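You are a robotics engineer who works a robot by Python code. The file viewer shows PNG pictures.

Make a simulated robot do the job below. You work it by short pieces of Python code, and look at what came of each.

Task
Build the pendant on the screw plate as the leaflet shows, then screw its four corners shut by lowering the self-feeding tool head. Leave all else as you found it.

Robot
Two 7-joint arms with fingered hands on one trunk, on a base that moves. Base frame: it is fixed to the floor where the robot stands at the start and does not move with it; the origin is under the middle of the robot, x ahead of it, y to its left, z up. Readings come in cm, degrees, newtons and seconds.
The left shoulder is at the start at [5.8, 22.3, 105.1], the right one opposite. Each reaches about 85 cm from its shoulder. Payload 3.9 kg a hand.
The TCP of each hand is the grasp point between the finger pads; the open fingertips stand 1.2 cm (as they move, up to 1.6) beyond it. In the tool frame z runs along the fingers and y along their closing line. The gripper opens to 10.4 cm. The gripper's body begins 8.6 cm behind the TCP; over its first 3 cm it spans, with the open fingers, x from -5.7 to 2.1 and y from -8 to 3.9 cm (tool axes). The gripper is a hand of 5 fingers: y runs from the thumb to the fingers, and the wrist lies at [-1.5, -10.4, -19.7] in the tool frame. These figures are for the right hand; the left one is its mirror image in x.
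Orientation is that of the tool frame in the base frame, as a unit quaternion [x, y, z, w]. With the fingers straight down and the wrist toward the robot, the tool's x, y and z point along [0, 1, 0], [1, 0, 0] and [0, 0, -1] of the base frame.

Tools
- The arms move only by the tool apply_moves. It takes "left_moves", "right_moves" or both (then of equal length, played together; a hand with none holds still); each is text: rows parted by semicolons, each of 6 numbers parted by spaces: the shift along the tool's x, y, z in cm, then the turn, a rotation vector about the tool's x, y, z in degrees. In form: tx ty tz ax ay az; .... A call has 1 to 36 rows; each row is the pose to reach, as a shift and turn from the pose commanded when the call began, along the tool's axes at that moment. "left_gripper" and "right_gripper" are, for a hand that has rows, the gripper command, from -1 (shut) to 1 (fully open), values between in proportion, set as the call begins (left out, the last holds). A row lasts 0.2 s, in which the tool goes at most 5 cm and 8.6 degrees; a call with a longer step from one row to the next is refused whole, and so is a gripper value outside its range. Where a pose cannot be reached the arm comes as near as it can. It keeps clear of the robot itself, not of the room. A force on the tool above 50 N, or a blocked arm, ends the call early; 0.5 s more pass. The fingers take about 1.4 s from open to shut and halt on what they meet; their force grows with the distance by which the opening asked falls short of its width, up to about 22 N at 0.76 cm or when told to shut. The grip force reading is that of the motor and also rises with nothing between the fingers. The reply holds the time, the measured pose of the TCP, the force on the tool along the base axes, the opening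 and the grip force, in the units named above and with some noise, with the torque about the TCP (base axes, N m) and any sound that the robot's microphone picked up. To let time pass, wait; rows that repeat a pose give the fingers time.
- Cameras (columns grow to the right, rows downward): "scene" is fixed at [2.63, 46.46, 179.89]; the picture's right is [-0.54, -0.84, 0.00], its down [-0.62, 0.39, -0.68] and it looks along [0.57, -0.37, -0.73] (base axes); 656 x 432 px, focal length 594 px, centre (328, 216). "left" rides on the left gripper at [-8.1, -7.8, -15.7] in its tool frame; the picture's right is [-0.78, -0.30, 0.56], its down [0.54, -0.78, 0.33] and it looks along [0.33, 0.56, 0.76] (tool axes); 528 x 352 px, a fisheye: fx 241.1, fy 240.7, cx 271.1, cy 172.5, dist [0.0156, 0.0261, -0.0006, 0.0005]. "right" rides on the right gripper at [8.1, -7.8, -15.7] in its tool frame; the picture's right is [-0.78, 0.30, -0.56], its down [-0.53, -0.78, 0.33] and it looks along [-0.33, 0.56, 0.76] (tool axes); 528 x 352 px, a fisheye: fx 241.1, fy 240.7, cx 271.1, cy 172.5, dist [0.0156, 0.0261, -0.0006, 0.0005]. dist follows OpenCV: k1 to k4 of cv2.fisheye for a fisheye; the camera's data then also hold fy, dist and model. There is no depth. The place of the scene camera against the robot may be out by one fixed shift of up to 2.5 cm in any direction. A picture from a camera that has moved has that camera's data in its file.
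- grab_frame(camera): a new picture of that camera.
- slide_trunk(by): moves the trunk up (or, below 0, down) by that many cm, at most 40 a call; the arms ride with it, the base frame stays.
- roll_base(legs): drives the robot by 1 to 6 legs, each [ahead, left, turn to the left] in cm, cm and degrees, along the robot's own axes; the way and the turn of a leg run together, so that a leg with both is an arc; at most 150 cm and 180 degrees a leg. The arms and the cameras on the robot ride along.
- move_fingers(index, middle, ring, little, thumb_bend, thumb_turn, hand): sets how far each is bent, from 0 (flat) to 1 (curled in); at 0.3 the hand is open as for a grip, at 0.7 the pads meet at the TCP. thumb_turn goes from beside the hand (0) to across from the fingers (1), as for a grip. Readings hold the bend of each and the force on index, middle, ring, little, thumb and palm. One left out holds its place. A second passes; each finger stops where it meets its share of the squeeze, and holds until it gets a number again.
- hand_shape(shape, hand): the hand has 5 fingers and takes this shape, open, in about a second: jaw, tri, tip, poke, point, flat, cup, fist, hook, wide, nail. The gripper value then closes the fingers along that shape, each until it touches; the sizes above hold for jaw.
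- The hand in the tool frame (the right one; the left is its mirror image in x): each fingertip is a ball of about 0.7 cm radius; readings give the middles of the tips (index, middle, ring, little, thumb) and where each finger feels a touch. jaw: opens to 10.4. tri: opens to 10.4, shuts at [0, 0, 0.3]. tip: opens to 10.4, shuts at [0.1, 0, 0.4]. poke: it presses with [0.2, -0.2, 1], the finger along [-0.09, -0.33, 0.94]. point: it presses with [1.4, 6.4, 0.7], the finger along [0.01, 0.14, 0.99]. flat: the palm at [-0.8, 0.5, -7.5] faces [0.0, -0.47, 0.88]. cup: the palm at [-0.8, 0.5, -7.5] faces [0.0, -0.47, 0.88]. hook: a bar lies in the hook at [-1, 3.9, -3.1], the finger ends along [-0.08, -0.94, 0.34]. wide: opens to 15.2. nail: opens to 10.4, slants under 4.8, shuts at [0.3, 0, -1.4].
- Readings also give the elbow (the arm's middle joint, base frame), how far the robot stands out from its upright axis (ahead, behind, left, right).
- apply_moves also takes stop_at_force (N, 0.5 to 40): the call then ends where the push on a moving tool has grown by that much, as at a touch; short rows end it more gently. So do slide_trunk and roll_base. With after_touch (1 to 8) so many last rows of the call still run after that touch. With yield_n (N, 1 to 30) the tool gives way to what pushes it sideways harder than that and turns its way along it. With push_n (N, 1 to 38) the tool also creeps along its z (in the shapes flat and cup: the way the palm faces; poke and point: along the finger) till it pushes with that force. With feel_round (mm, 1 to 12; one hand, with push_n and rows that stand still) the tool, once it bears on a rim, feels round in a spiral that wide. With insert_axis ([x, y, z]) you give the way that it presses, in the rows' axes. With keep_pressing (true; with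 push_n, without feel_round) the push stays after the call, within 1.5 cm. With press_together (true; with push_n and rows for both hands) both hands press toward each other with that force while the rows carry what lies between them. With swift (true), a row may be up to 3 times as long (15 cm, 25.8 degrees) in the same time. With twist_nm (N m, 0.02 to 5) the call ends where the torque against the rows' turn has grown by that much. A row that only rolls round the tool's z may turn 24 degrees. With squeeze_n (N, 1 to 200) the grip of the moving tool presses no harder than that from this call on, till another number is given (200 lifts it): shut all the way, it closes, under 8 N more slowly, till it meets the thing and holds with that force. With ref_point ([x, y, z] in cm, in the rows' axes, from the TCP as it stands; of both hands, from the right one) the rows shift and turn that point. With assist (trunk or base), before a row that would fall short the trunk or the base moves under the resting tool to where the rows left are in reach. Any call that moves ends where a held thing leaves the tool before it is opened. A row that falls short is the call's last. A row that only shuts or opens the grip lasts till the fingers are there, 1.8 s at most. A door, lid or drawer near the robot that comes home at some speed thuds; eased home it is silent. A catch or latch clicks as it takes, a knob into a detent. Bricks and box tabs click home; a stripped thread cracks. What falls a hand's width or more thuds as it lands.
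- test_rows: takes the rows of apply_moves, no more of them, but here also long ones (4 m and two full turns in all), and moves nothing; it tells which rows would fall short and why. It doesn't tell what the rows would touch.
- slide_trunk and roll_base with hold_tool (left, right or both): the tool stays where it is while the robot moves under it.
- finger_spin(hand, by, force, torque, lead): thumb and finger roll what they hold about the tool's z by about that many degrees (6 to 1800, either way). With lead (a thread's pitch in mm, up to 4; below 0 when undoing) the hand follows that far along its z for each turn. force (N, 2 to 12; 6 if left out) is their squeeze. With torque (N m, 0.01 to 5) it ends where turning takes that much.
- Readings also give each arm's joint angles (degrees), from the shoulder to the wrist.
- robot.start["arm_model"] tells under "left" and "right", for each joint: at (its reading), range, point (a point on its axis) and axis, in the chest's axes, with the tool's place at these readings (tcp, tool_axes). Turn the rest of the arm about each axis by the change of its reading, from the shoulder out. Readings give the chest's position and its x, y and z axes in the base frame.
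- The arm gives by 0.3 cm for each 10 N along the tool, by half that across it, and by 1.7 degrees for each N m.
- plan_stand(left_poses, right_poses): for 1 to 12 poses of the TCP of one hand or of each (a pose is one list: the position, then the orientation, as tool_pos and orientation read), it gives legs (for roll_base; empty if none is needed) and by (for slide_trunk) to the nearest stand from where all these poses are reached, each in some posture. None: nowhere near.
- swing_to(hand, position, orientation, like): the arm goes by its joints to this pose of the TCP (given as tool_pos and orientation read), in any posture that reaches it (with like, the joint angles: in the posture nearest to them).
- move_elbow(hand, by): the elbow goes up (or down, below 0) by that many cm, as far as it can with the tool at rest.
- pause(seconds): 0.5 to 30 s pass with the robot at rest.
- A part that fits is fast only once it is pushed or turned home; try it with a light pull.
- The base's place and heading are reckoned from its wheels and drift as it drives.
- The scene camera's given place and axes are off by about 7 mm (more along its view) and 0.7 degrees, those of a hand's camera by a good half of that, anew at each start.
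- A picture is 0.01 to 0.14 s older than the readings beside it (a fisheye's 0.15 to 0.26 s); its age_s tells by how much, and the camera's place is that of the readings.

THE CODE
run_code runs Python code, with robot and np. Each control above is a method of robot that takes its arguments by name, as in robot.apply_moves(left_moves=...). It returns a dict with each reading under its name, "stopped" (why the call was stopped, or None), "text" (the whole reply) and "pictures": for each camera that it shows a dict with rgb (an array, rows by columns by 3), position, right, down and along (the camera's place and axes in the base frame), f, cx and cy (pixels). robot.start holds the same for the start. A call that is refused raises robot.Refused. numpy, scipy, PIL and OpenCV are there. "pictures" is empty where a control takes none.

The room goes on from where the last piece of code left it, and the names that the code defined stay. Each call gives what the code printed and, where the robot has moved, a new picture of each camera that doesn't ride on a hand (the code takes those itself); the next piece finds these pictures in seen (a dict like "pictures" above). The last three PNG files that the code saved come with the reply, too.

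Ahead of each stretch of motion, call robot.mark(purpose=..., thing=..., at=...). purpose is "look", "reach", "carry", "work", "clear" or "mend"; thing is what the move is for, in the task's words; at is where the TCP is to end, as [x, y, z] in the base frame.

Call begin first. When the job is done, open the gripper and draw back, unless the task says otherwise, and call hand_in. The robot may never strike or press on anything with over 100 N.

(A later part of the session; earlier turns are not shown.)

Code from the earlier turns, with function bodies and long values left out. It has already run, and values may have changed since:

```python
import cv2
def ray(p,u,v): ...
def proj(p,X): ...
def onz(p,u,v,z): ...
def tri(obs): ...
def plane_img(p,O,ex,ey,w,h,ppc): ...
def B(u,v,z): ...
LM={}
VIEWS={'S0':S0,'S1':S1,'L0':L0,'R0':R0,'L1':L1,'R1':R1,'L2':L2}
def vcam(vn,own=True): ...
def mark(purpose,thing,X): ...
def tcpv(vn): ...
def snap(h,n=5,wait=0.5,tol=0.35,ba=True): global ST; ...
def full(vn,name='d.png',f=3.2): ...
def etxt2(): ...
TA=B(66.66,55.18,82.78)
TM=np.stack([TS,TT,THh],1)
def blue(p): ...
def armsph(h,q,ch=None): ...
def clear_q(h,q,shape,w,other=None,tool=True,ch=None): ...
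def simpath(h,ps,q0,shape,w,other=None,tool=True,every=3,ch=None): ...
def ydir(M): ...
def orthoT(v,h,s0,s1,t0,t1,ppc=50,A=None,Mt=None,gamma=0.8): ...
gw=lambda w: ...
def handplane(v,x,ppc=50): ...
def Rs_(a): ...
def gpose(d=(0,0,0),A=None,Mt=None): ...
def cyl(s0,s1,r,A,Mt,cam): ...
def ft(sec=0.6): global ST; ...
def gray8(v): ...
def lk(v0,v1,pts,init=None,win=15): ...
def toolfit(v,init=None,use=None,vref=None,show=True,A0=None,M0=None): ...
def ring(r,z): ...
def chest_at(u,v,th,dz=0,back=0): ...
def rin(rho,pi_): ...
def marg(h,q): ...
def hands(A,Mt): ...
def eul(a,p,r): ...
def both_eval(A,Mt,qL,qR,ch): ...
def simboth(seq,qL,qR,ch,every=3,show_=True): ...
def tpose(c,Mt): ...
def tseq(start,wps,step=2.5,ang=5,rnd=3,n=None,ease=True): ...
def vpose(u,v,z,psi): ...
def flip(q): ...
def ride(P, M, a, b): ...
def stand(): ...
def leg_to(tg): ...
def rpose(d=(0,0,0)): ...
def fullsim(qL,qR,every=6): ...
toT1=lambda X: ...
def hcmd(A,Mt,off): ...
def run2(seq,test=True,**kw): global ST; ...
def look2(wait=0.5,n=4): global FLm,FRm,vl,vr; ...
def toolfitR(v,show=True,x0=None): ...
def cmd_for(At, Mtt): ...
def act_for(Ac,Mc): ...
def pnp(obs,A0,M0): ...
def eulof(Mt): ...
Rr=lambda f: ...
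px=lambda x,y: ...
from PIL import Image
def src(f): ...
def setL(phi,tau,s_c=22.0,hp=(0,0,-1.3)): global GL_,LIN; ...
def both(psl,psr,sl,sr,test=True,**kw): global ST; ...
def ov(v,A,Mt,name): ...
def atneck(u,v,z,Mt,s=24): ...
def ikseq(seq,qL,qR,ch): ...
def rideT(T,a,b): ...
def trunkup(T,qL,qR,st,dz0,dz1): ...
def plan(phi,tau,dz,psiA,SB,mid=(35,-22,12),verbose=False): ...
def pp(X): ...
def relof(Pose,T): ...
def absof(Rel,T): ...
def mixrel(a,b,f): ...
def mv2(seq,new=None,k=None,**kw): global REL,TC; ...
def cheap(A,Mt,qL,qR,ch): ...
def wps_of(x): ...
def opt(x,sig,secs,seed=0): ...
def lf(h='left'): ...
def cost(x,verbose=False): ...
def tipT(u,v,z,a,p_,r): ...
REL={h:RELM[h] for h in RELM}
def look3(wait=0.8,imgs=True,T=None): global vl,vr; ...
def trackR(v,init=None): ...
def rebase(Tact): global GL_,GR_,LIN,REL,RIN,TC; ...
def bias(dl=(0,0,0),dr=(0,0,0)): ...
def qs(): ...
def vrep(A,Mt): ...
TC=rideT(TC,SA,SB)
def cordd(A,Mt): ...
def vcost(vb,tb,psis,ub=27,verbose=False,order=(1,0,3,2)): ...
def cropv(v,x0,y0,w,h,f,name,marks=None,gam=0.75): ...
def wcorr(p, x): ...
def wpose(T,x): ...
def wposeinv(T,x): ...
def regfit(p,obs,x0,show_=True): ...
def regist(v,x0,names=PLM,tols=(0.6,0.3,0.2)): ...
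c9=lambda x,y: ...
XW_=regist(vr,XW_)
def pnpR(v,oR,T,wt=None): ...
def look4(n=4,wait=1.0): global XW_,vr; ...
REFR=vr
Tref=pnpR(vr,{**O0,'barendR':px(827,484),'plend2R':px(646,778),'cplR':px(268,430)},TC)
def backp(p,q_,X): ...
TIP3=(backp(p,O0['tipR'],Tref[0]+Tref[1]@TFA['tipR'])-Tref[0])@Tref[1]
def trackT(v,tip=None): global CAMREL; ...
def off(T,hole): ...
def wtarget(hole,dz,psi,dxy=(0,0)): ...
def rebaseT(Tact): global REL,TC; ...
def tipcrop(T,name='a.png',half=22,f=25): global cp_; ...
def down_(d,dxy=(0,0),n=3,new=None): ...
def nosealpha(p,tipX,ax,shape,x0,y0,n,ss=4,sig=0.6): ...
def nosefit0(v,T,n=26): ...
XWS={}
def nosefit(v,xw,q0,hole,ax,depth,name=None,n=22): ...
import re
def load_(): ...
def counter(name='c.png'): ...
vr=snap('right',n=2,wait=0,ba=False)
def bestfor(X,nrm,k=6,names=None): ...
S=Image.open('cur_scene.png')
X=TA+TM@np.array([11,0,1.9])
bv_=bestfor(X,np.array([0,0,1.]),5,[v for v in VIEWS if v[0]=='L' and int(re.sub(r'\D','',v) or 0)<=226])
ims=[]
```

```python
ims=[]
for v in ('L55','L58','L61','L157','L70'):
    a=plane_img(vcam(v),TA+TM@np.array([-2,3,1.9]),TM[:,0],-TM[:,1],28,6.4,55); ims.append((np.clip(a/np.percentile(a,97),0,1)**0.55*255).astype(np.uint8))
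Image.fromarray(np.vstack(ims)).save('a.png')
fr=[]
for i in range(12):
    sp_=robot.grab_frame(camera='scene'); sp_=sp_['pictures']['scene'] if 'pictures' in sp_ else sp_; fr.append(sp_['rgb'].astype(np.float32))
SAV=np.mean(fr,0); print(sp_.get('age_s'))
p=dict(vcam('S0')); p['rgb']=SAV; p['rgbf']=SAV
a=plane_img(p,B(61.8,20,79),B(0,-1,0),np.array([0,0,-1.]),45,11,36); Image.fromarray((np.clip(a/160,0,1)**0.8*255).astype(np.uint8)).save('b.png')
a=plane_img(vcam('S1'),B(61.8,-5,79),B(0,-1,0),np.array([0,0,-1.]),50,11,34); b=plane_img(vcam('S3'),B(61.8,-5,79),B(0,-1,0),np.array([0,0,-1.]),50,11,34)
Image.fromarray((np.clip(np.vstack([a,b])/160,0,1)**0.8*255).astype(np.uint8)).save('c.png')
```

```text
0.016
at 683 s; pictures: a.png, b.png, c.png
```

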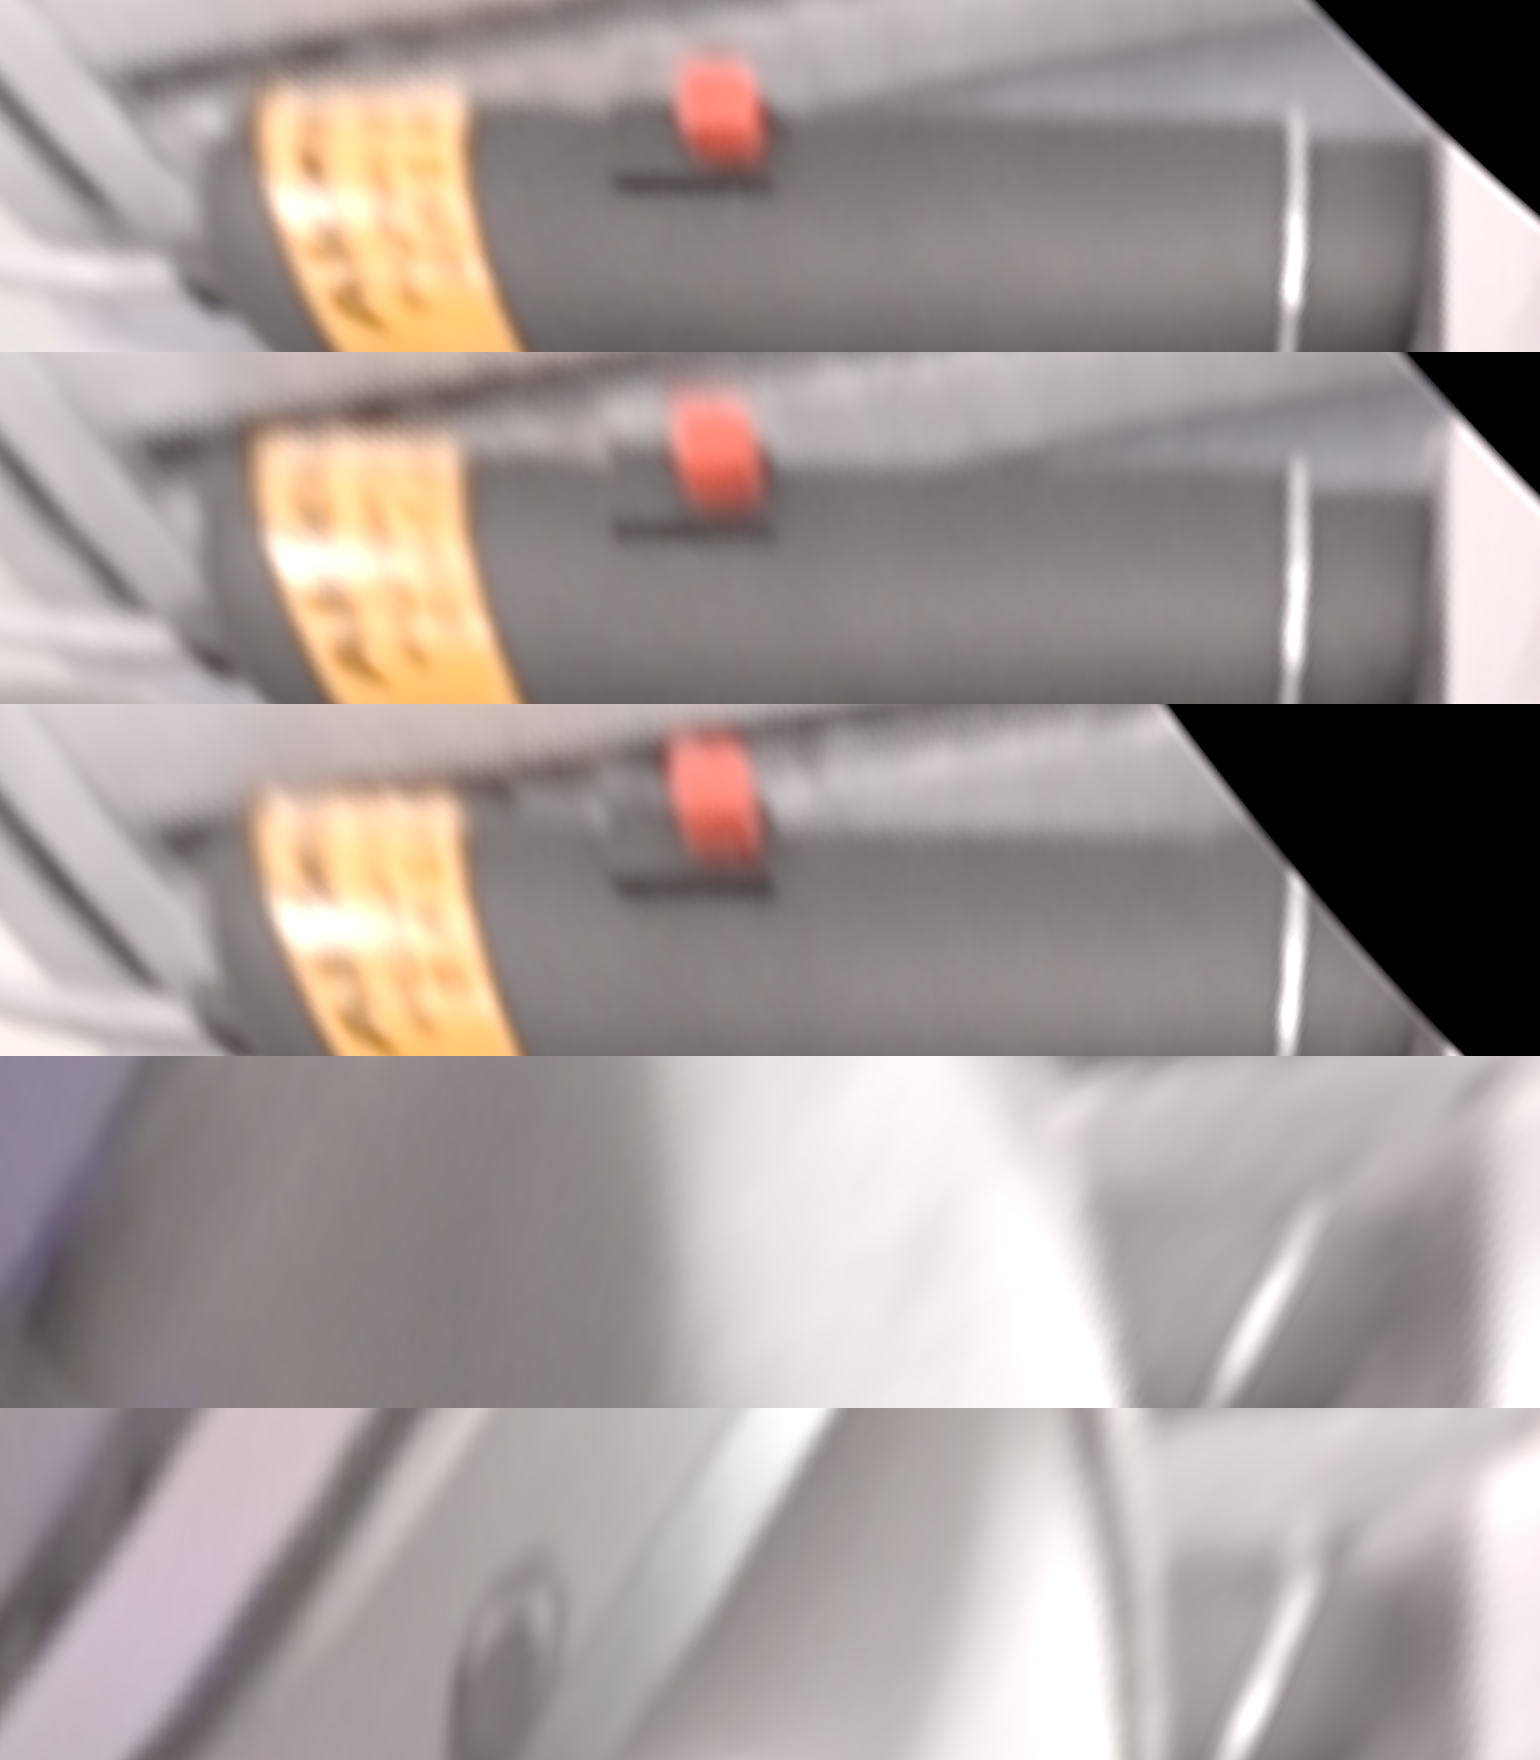

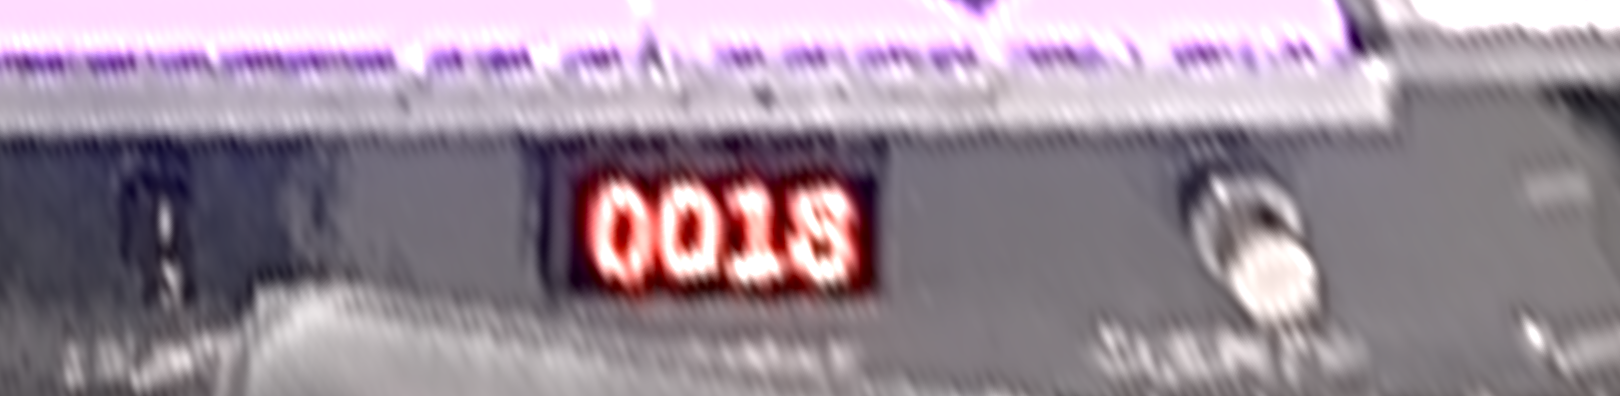

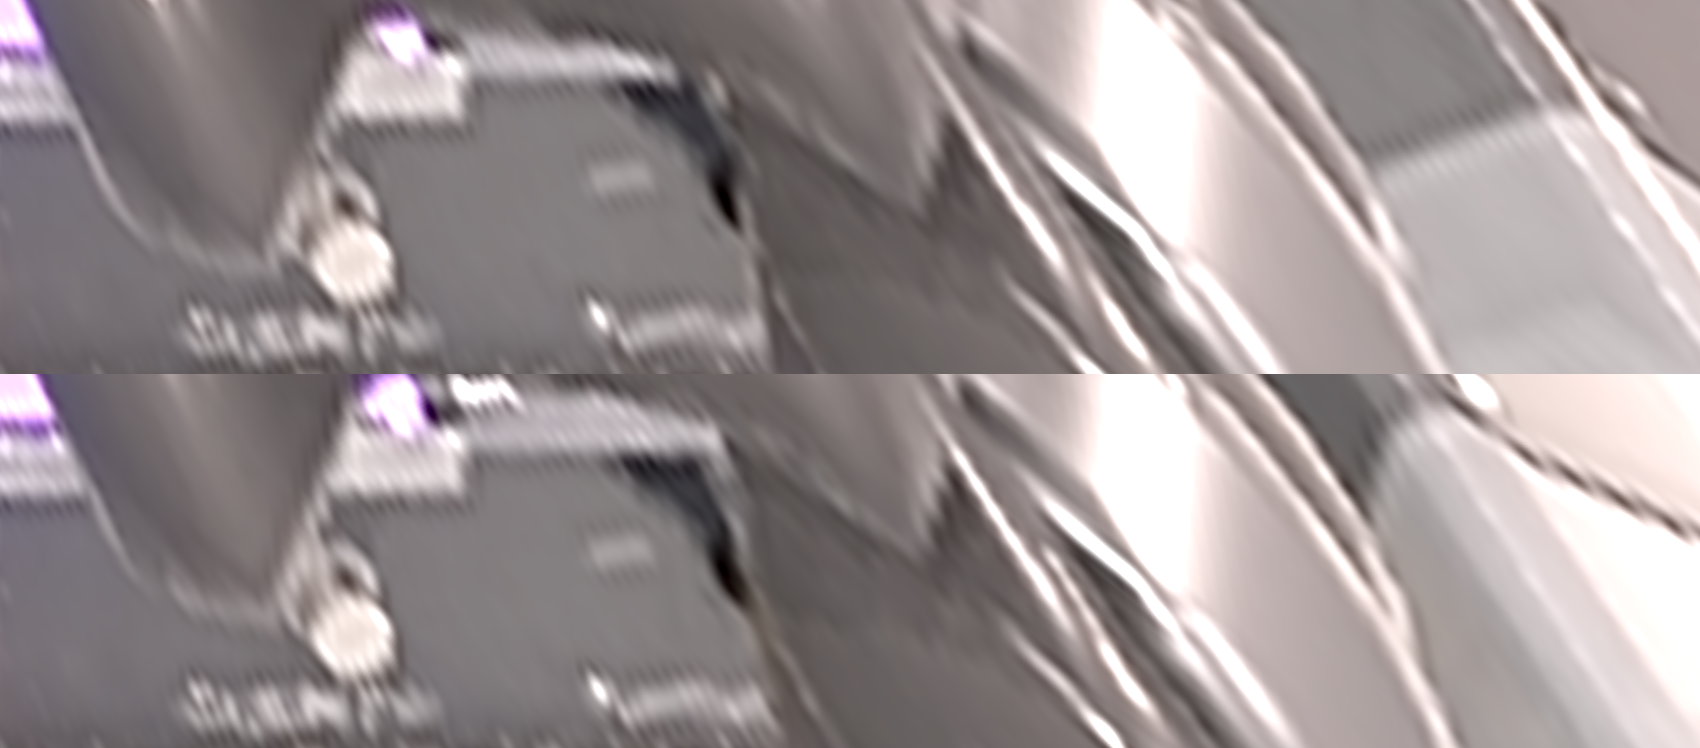

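```python
p=vcam('R267'); pw=wcorr(p,XWS['R267']); DT=float(np.linalg.norm(onz(pw,233.75,83.6,92.15)-pw['position'])); print(DT)
Pm,Mm=tcpv(REFR); MREL=Tref[1].T@Mm
def meas(hole,q0=(233.8,83.7),name=None,fit=True):
    p=vcam(vr); q_=nosefit(vr,XW_,np.array(q0),hole,np.array([0,0,-1.]),DT,name) if fit else np.array(q0)
    d=ray(p,*q_); X=p['position']+d/np.linalg.norm(d)*DT; Mt=tcpv(vr)[1]@MREL.T; T=(X-Mt@TIP3,Mt); XWS[vr]=XW_.copy(); return T,off(T,hole)
Tn,d_=meas('NR')
rebaseT(Tn); Tt=wtarget('NL',0.7,204,(-0.03,0))
seq=tseq(TC,[wtarget('NL',1.5,204,(-0.03,-1.2)),Tt],step=0.9,rnd=0.8); print(len(seq))
mark('carry','tool head',absof(REL['left'],Tt)[0])
mv2(seq,bias(dl=(-0.2,0,0))); look4(); Tn,d_=meas('NL',name='c.png'); tipcrop(Tn)
```

```text
32.848918078992504
R272 tip px [233.88  83.35] hole px [237.62  80.06] rms 4.8 on cover plane [ 0.81 -0.08]
NR tip-hole [-0.1   0.03  1.42] tilt(u,v of top, deg) [-0.05 -0.01] psi 203.3
7
left t 684.8 B [ 87.73  10.86 135.03] yaw -71.9 zax [ 0.93  0.31 -0.19] F [ 2.57 -4.06 -9.5 ] T [ 0.85 -0.26  0.13] w 0.0 gf 16.7 ff [0.0, 0.6, 6.0, 10.7, 16.2, 0.1]
   q [116.4, 16.8, -88.3, 91.2, 39.7, -64.7, -8.9] elbow [ 59.49  44.28 135.76] tips [-0.67, -0.27, -0.78] [-0.24, -1.09, 0.31] stopped: None
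right t 684.8 B [ 79.7   19.65 108.97] yaw -136.1 zax [ 0.99  0.06 -0.15] F [ -2.53   4.26 -24.6 ] T [-0.33 -0.39 -0.09] w 6.28 gf 31.9 ff [18.6, 7.9, 6.1, 11.4, 18.6, 0.0]
   q [86.0, 3.9, -84.5, 99.4, -139.0, 96.4, 77.5] elbow [ 58.69  -8.8  119.48] tips [0.36, 4.2, 0.28] [0.26, -3.66, 0.21] stopped: None
sth FL [ 9.5  4.8 -0.7] FR [24.6 -4.9  0.6] TL [-0.13  0.59 -0.67] TR [0.09 0.22 0.46]
R273 landmarks 0 TCP [ 79.65  19.59 109.02] yaw -136.15 zax [0.9863, 0.0565] VD None F [ -4.3    4.56 -25.  ] w 6.28
sth FL [ 9.5  4.7 -1.3] FR [25.5 -5.1  1.3] total [ -0.19   0.43 -35.03] ffL [0.0, 0.6, 6.0, 11.1, 16.6, 0.0] ffR [18.9, 8.0, 6.0, 11.2, 18.4, 0.0]
[]
reg {'covA': 0.17, 'covB': 0.15, 'cNL': 0.04, 'cNR': 0.07, 'cFR': 0.05} x [-0.05  0.55 -0.02] [0.06 0.05 0.11]
R273 tip px [233.61  83.35] hole px [237.15  80.7 ] rms 7.1 on cover plane [ 0.7  -0.11]
NL tip-hole [ 0.18 -0.05  0.79] tilt(u,v of top, deg) [-0.33  0.13] psi 203.7
crop origin 211 61 f 25 pred tip [233.61  83.35]
at 686 s; pictures: scene, c.png, a.png
```

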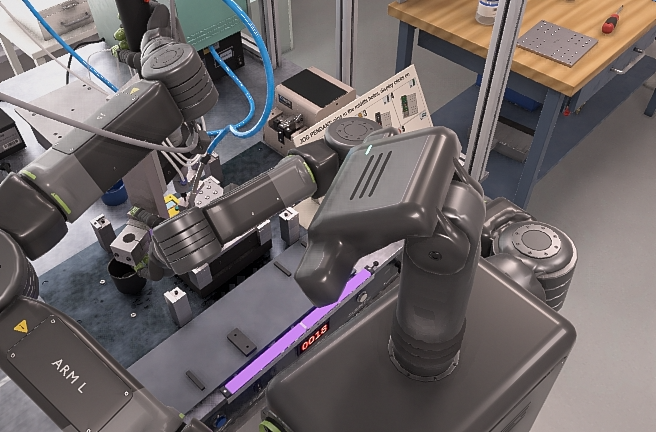

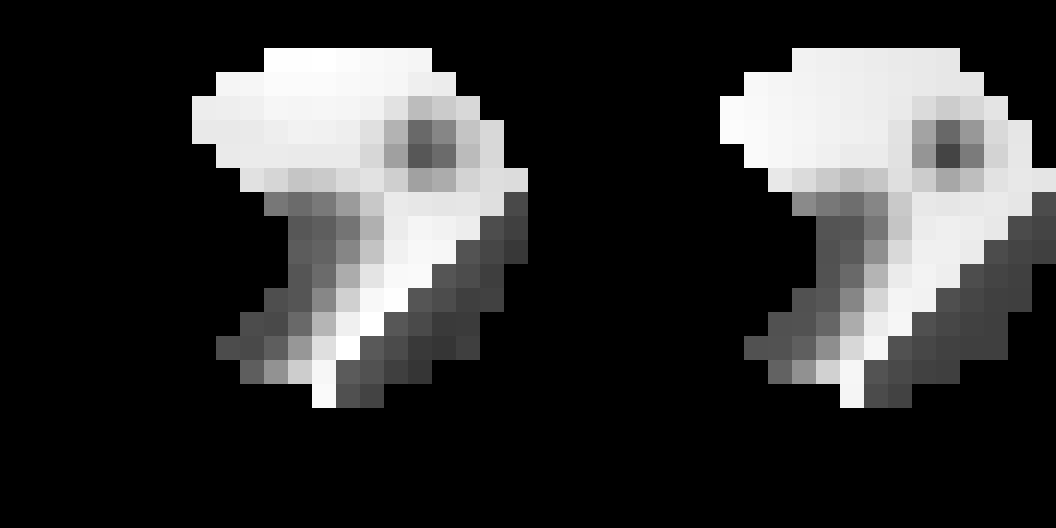

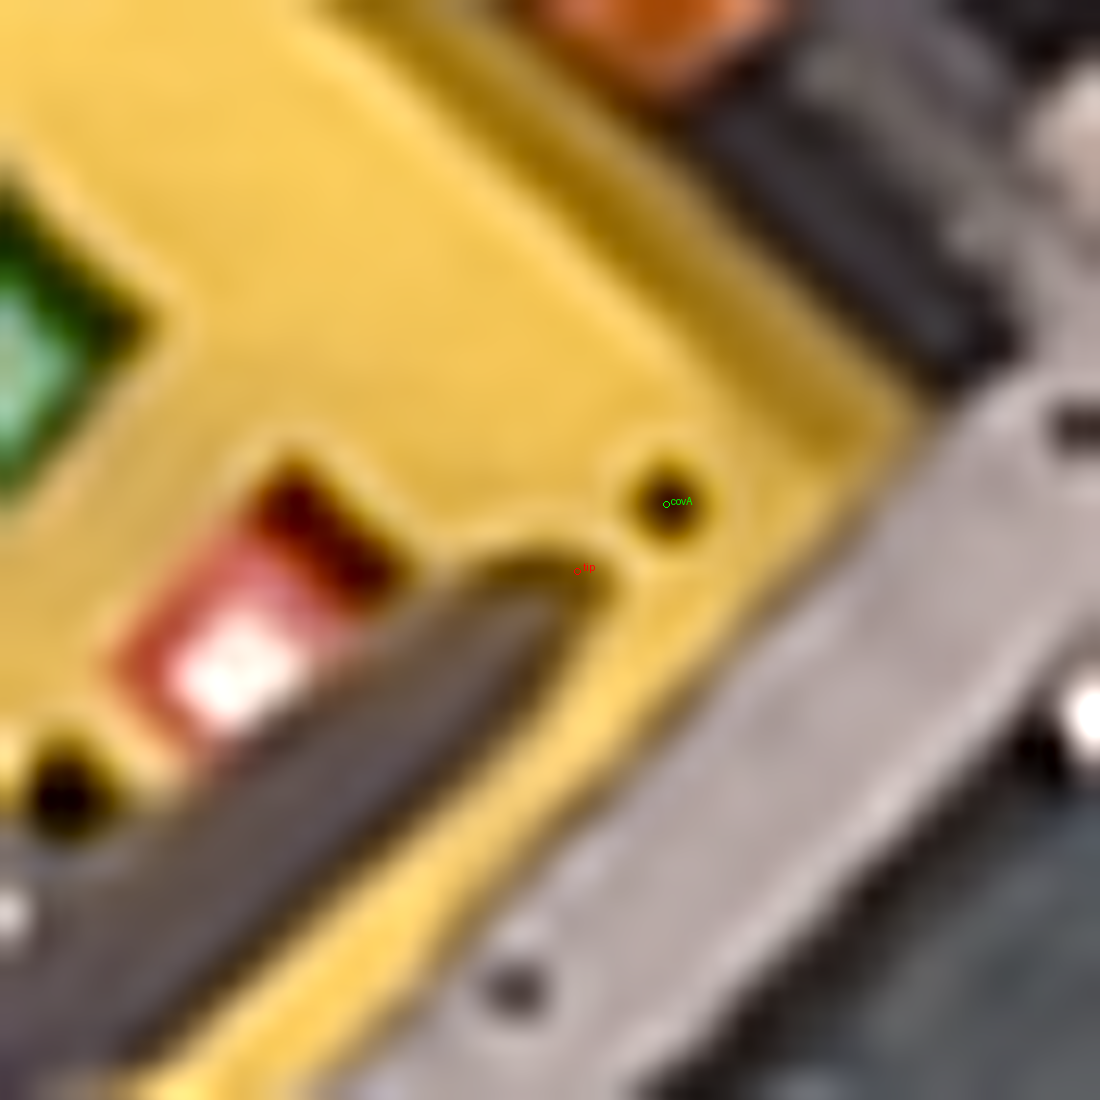

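```python
rebaseT(Tn); Tt=wtarget('NL',0.17,203.7,(-0.06,0))
Tt=(TC[0]+(Tt[0]+Tt[1]@TIP3)-(TC[0]+TC[1]@TIP3),TC[1])
mark('work','tool head',absof(REL['left'],Tt)[0])
mv2(tseq(TC,[Tt],n=3,ease=False)); look4(wait=0.8); Tn,d_=meas('NL',name='c.png'); tipcrop(Tn)
```

```text
left t 686.8 B [ 87.57  10.99 134.56] yaw -71.9 zax [ 0.93  0.31 -0.19] F [  2.68  -3.58 -10.  ] T [ 0.85 -0.25  0.14] w 0.0 gf 17.3 ff [0.0, 0.6, 5.9, 11.0, 16.5, 0.0]
   q [116.0, 17.2, -88.5, 92.4, 38.9, -65.2, -8.0] elbow [ 59.72  43.97 135.52] tips [-0.67, -0.27, -0.78] [-0.24, -1.09, 0.31] stopped: None
right t 686.8 B [ 79.43  19.75 108.38] yaw -136.6 zax [ 0.99  0.06 -0.16] F [ -2.77   5.44 -25.3 ] T [-0.28 -0.43 -0.13] w 6.28 gf 31.8 ff [18.8, 8.0, 6.0, 11.3, 18.6, 0.0]
   q [85.4, 3.8, -85.0, 99.8, -139.5, 96.4, 78.1] elbow [ 58.61  -8.76 118.71] tips [0.36, 4.2, 0.28] [0.26, -3.66, 0.21] stopped: None
sth FL [10.   4.3 -1. ] FR [25.3 -6.2  0.5] TL [-0.13  0.57 -0.67] TR [0.13 0.28 0.43]
R274 landmarks 0 TCP [ 79.43  19.67 108.4 ] yaw -136.35 zax [0.9861, 0.0575] VD None F [ -3.77   3.72 -24.7 ] w 6.28
sth FL [ 9.5  4.7 -1.5] FR [25.6 -5.3  1.3] total [  0.19   0.53 -35.11] ffL [0.0, 0.6, 6.0, 11.0, 16.5, 0.1] ffR [18.9, 8.0, 6.0, 11.3, 18.6, 0.1]
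[]
reg {'covB': 0.17, 'cNL': 0.14, 'cNR': 0.1, 'cFR': 0.05} x [-0.16  0.55  0.1 ] [0.04 0.07 0.1 ]
R274 tip px [233.28  83.54] hole px [233.67  83.19] rms 7.2 on cover plane [ 0.07 -0.01]
NL tip-hole [-0.12  0.02  0.3 ] tilt(u,v of top, deg) [-0.25  0.11] psi 203.7
crop origin 211 61 f 25 pred tip [233.28  83.54]
at 688 s; pictures: scene, c.png, a.png
```

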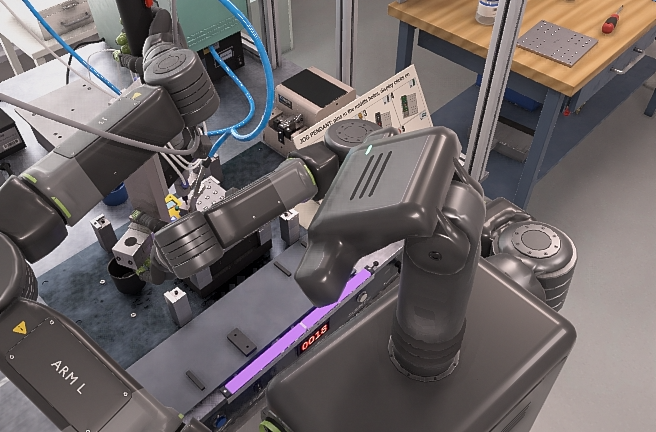

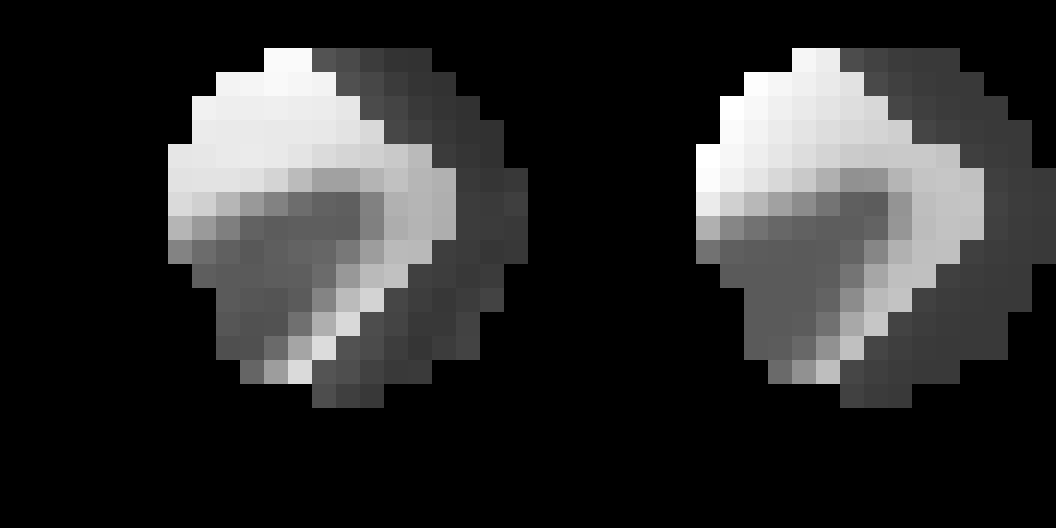

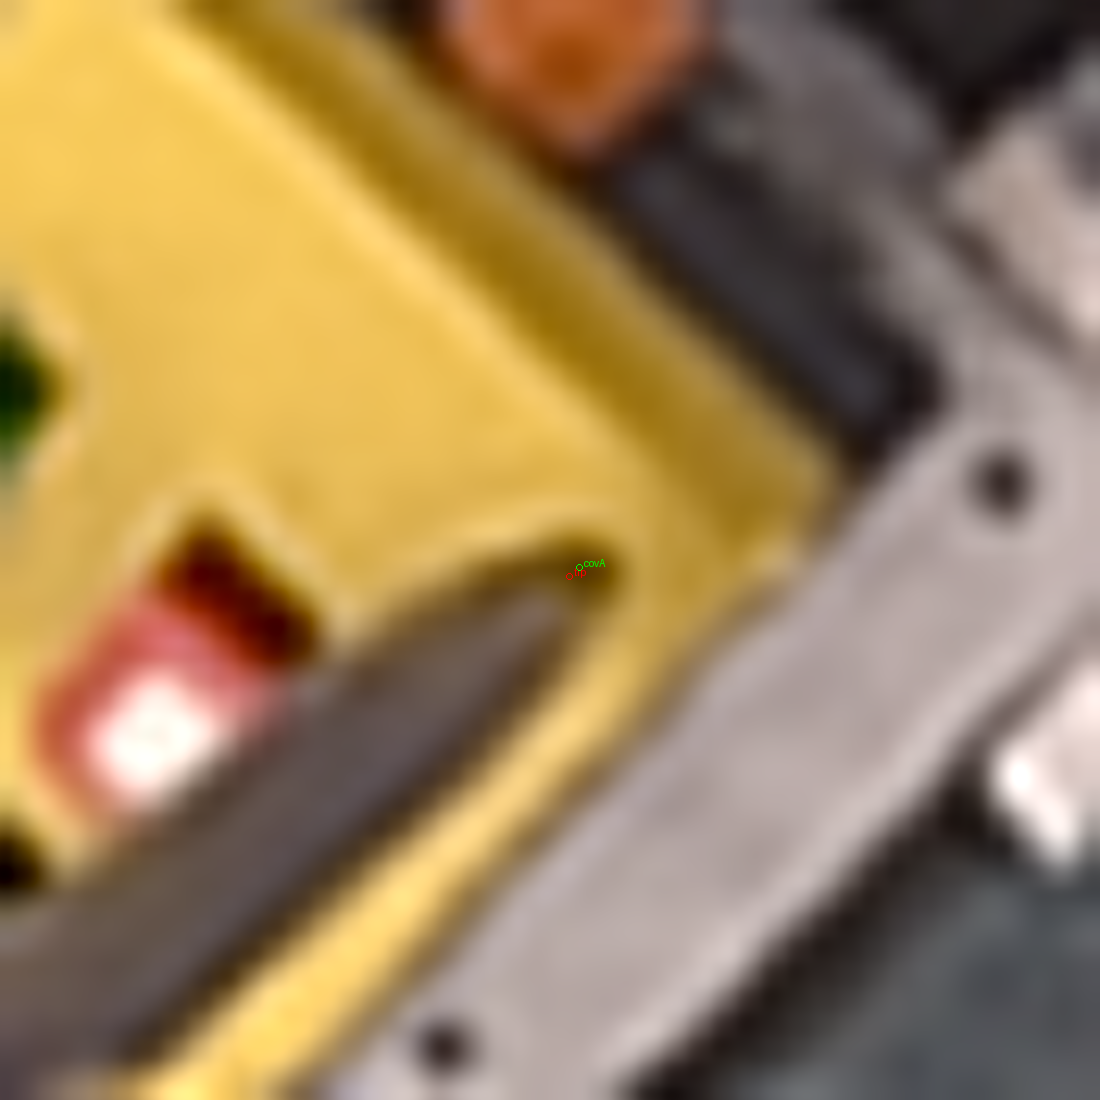

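```python
down_(0.55,(0.03,0)); look4(wait=0.6); Tn,d_=meas('NL',q0=(232.7,84.3),name='c.png'); tipcrop(Tn)
```

```text
left t 688.6 B [ 87.58  11.06 134.12] yaw -71.8 zax [ 0.93  0.31 -0.19] F [ 2.74 -2.87 -6.8 ] T [ 0.8  -0.14  0.1 ] w 0.0 gf 17.3 ff [0.1, 0.5, 5.8, 10.8, 17.1, 0.1]
   q [115.4, 17.3, -88.6, 92.6, 38.2, -65.1, -7.7] elbow [ 59.73  44.1  135.11] tips [-0.67, -0.27, -0.78] [-0.24, -1.09, 0.31] stopped: None
right t 688.6 B [ 79.39  19.81 108.07] yaw -136.2 zax [ 0.99  0.06 -0.15] F [ -4.76   4.35 -22.9 ] T [-0.28 -0.38 -0.16] w 6.28 gf 30.8 ff [17.6, 7.5, 5.7, 10.8, 19.2, 0.0]
   q [85.0, 3.8, -85.4, 99.5, -140.0, 95.9, 78.2] elbow [ 58.55  -8.6  118.87] tips [0.36, 4.2, 0.28] [0.26, -3.66, 0.21] stopped: None
sth FL [ 6.8  3.7 -1.3] FR [22.9 -6.   2.7] TL [-0.09  0.45 -0.68] TR [0.16 0.23 0.41]
R275 landmarks 0 TCP [ 79.45  19.72 108.05] yaw -136.10 zax [0.9865, 0.0566] VD None F [ -4.48   3.78 -22.8 ] w 6.28
sth FL [ 6.6  4.2 -1.6] FR [22.8 -5.9  2.2] total [ -1.04   1.19 -29.34] ffL [0.1, 0.6, 5.7, 10.3, 16.9, 0.0] ffR [17.8, 7.5, 5.7, 10.8, 19.2, 0.0]
[]
reg {'covB': 0.07, 'cNL': 0.08, 'cNR': 0.06, 'cFR': 0.05} x [-0.1   0.49  0.04] [0.05 0.02 0.2 ]
R275 tip px [232.43  83.86] hole px [232.82  83.85] rms 8.1 on cover plane [ 0.03 -0.04]
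NL tip-hole [ 0.07 -0.04 -0.05] tilt(u,v of top, deg) [-0.45  0.07] psi 203.8
crop origin 210 61 f 25 pred tip [232.43  83.86]
at 689 s; pictures: scene, c.png, a.png
```

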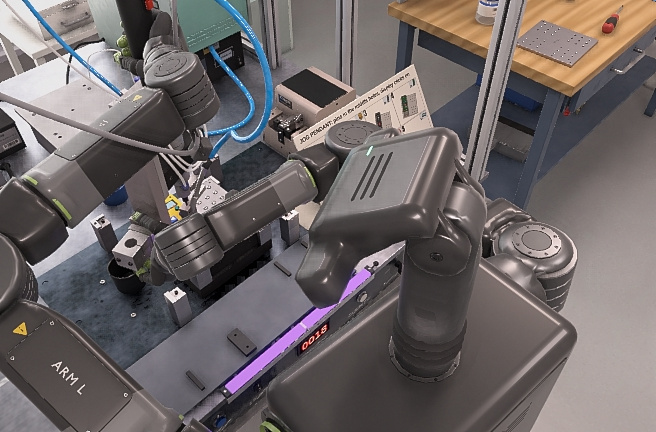

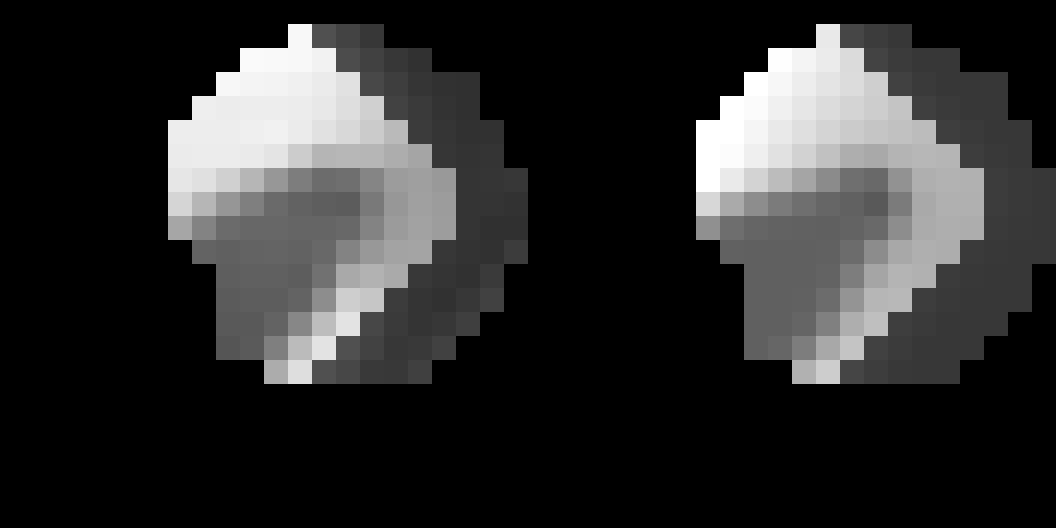

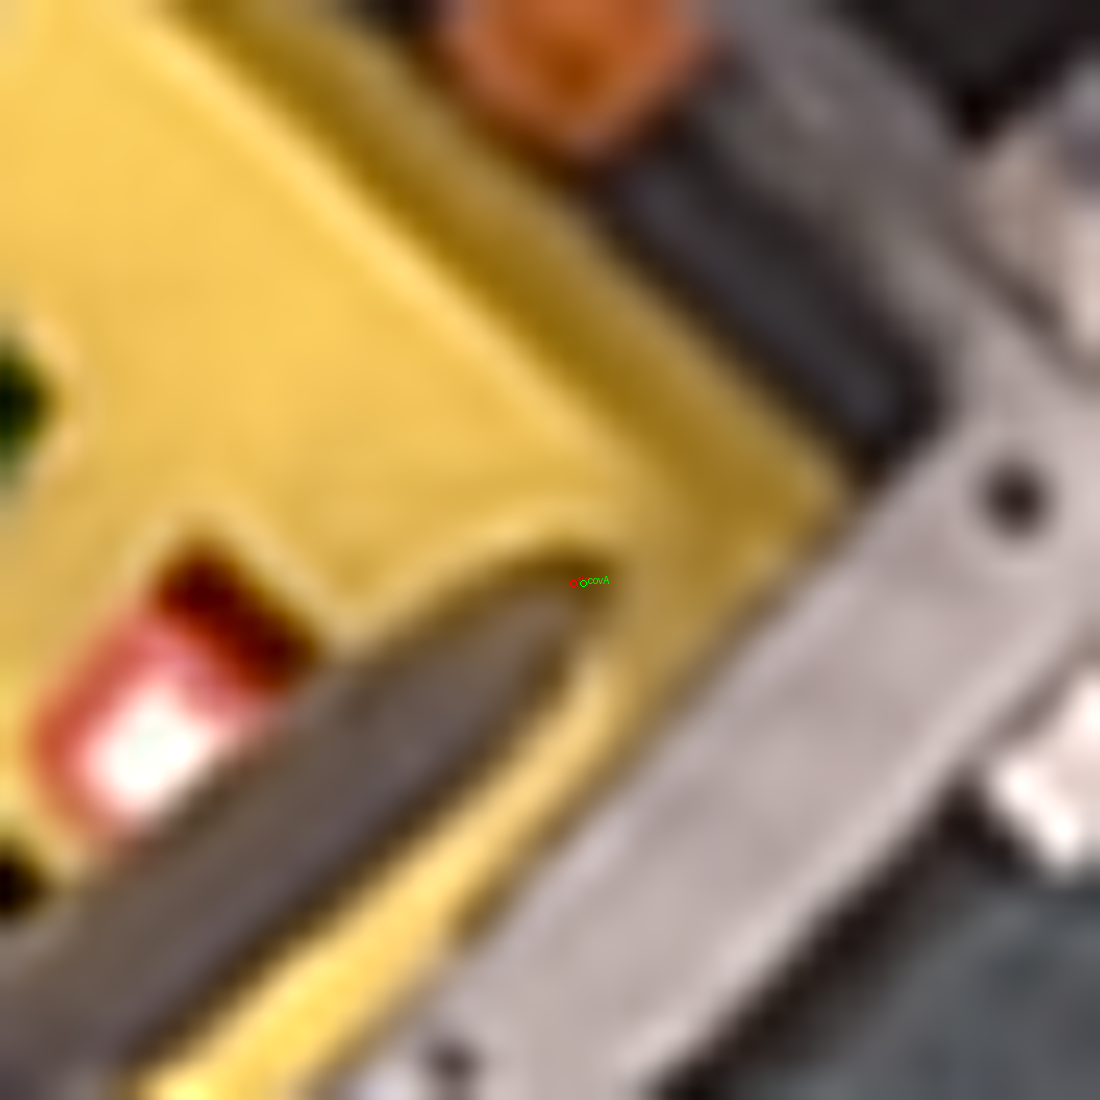

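```python
down_(1.5,(0,0),n=6,new=bias(dr=(0.3,0,0))); etxt2(); counter('b.png')
for i in range(2): ST=robot.pause(seconds=1.5); load_()
counter(); vr=snap('right',n=3,wait=0,ba=False); XW_=regist(vr,XW_); nosefit(vr,XW_,proj(wcorr(vcam(vr),XW_),LM['covA']['X']),'NL',np.array([0,0,-1.]),DT-1.2); cropv(vr,120,30,160,150,8,'a.png')
```

```text
left t 691.0 B [ 87.43  11.23 132.91] yaw -71.9 zax [ 0.93  0.31 -0.19] F [ 2.7  -1.22 -2.6 ] T [ 0.62 -0.04 -0.03] w 0.0 gf 15.9 ff [0.0, 0.7, 5.2, 9.3, 17.2, 0.1]
   q [114.7, 17.7, -89.7, 93.8, 37.0, -64.9, -5.9] elbow [ 60.01  44.48 134.92] tips [-0.67, -0.27, -0.78] [-0.24, -1.09, 0.31] stopped: None
right t 691.0 B [ 79.23  19.83 106.63] yaw -136.1 zax [ 0.99  0.06 -0.15] F [ -2.99   5.39 -13.5 ] T [-0.3  -0.33 -0.12] w 6.27 gf 29.0 ff [14.8, 6.4, 4.8, 9.3, 21.8, 0.0]
   q [83.7, 4.1, -86.5, 99.4, -141.6, 94.8, 78.7] elbow [ 58.7   -8.57 117.9 ] tips [0.37, 4.15, 0.37] [0.18, -3.65, 0.29] stopped: None
sth FL [ 2.6  2.2 -2. ] FR [13.5 -6.2  0.6] TL [ 0.03  0.28 -0.55] TR [0.12 0.18 0.41]
[]
bar [150. 185. 171.]
t 692.6 FL [ 2.23 -1.48 -4.04] FR [ -3.81   4.96 -14.13] push 16.6 z 132.89 106.65
[]
t 694.1 FL [ 2.16 -1.39 -4.1 ] FR [ -3.66   5.15 -14.27] push 16.4 z 132.9 106.65
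[]
bar [149. 184. 170.]
R276 landmarks 0 TCP [ 79.44  19.65 106.65] yaw -135.69 zax [0.987, 0.0586] VD None F [ -3.84   4.35 -14.6 ] w 6.27
reg {'covB': 0.1, 'cNL': 0.12, 'cNR': 0.12, 'cFR': 0.09} x [-0.17  0.6   0.05] [0.01 0.28 0.15]
R276 tip px [227.74  87.21] hole px [227.81  87.27] rms 6.5 on cover plane [-0.01 -0.01]
at 694 s; pictures: scene, b.png, c.png, a.png
```

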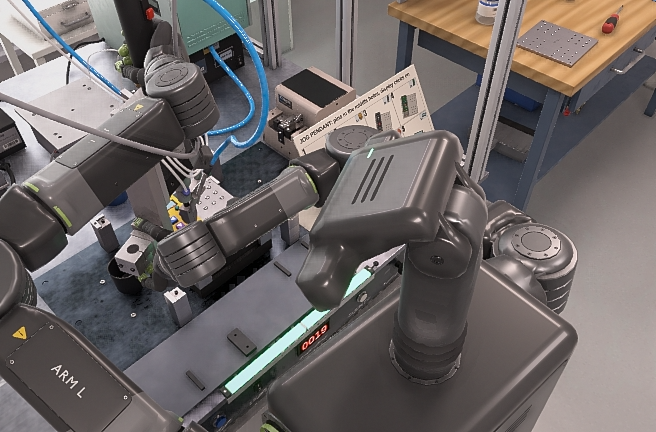

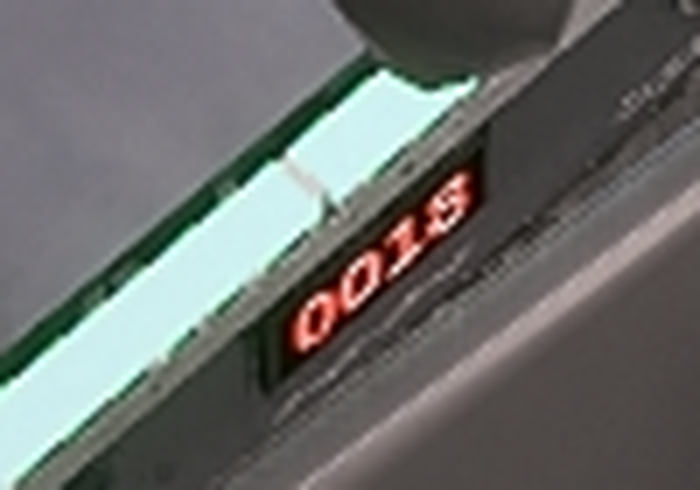

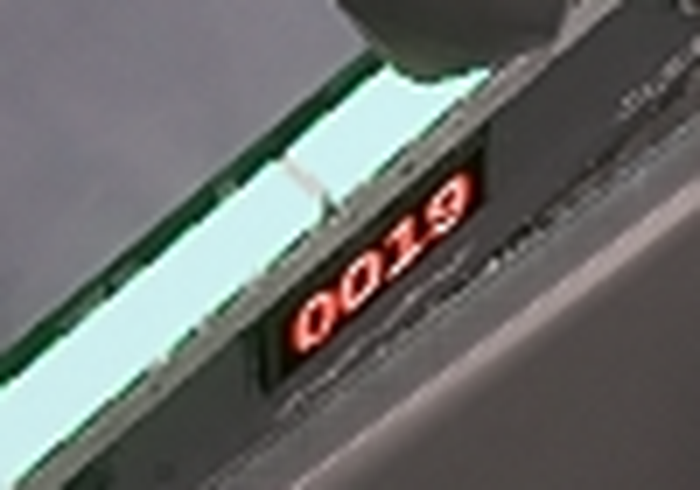

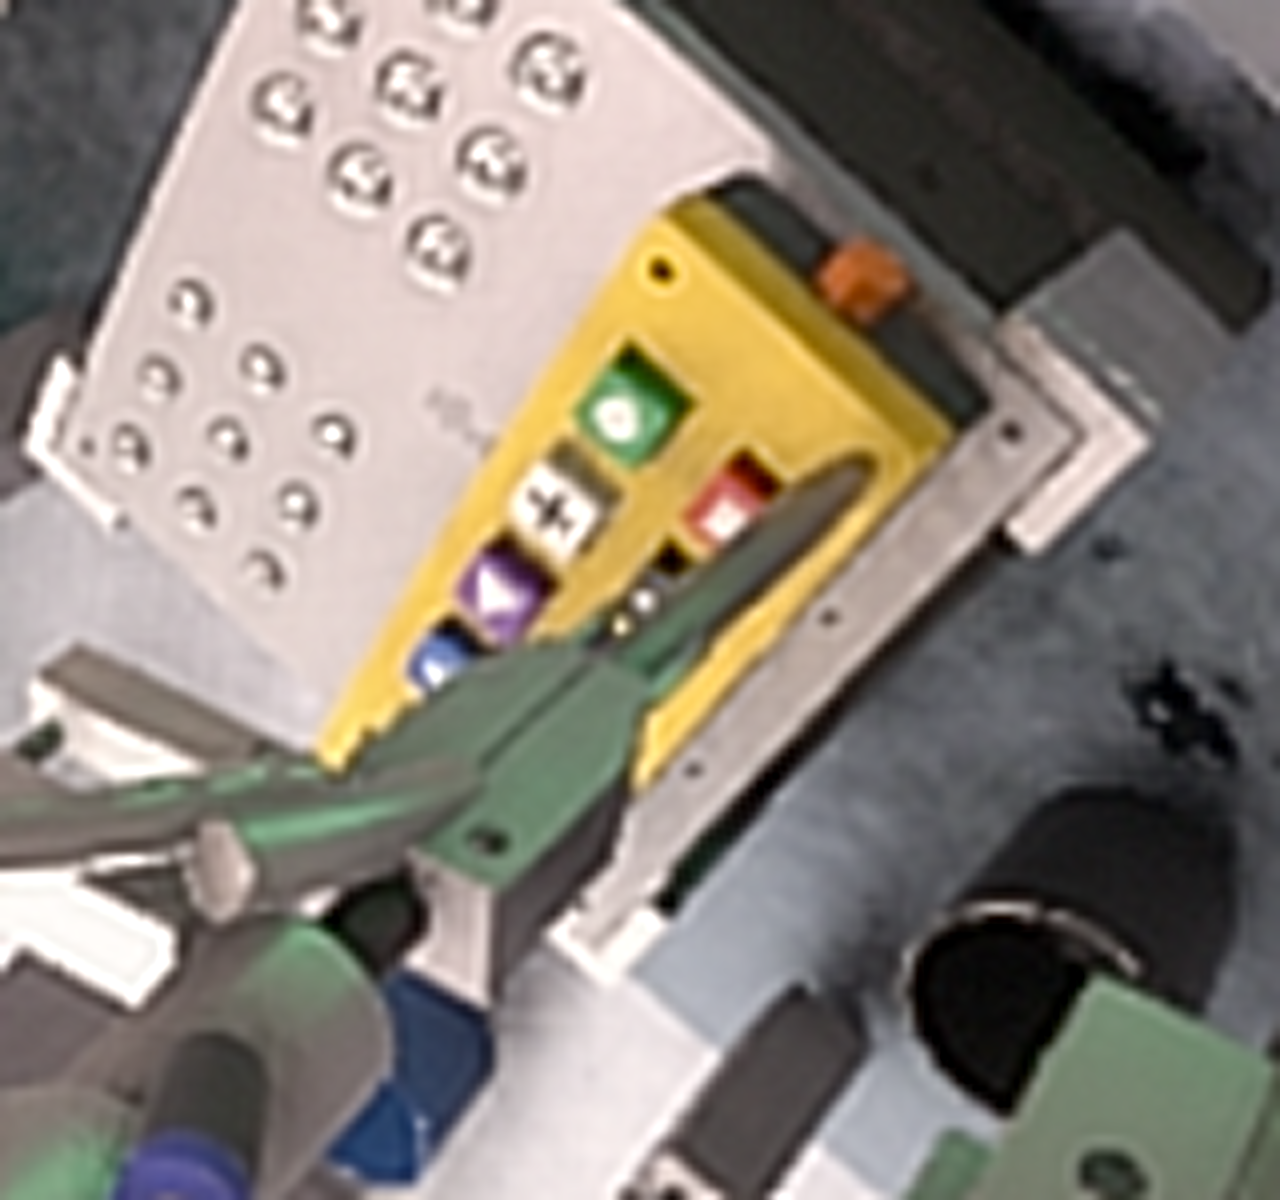

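```python
import inspect
down_(-3.6,(0,0),n=6,new=bias(dr=(-0.3,0,0)))
look4()
Tn,d=meas('NL',fit=False)
tipcrop(Tn,'a.png',half=45,f=11); full(vr,'b.png') if False else None
counter()
```

```text
left t 695.8 B [ 87.6   10.96 136.02] yaw -71.7 zax [ 0.93  0.31 -0.19] F [  3.93  -3.04 -10.6 ] T [ 0.94 -0.24  0.1 ] w 0.0 gf 17.3 ff [0.0, 0.7, 5.2, 11.0, 17.4, 0.0]
   q [117.9, 16.5, -87.9, 90.1, 41.6, -64.9, -10.2] elbow [ 59.38  43.8  136.16] tips [-0.59, -0.4, -0.86] [-0.24, -1.11, 0.3] stopped: None
right t 695.8 B [ 79.4   19.8  110.07] yaw -136.5 zax [ 0.99  0.06 -0.16] F [ -3.     3.96 -24.3 ] T [-0.21 -0.41 -0.13] w 6.27 gf 30.8 ff [19.1, 8.0, 5.9, 10.5, 18.6, 0.1]
   q [87.8, 3.7, -84.1, 99.6, -137.2, 96.9, 77.7] elbow [ 58.87  -8.53 120.24] tips [0.42, 4.23, 0.34] [0.13, -3.56, 0.25] stopped: None
sth FL [10.6  4.3 -2.3] FR [24.3 -5.   1.3] TL [-0.09  0.6  -0.76] TR [0.13 0.3  0.36]
R277 landmarks 1 TCP [ 79.45  19.74 110.07] yaw -136.48 zax [0.9865, 0.0573] VD None F [ -3.09   4.49 -24.8 ] w 6.27
sth FL [10.1  4.7 -1.6] FR [25.3 -5.2  1.8] total [ -0.16   0.21 -35.39] ffL [0.0, 0.6, 5.2, 10.9, 17.5, 0.0] ffR [19.1, 8.1, 5.9, 10.6, 18.5, 0.0]
[]
reg {'covA': 1.0, 'covB': 0.32, 'cNL': 0.29, 'cNR': 0.1, 'cFR': 0.05} x [-0.08  0.45 -0.05] [0.33 0.12 0.25]
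NL tip-hole [-0.02  0.06  1.81] tilt(u,v of top, deg) [-0.39 -0.33] psi 203.9
crop origin 188 38 f 11 pred tip [233.8  83.7]
bar [155. 113. 184.]
at 697 s; pictures: scene, a.png, c.png
```

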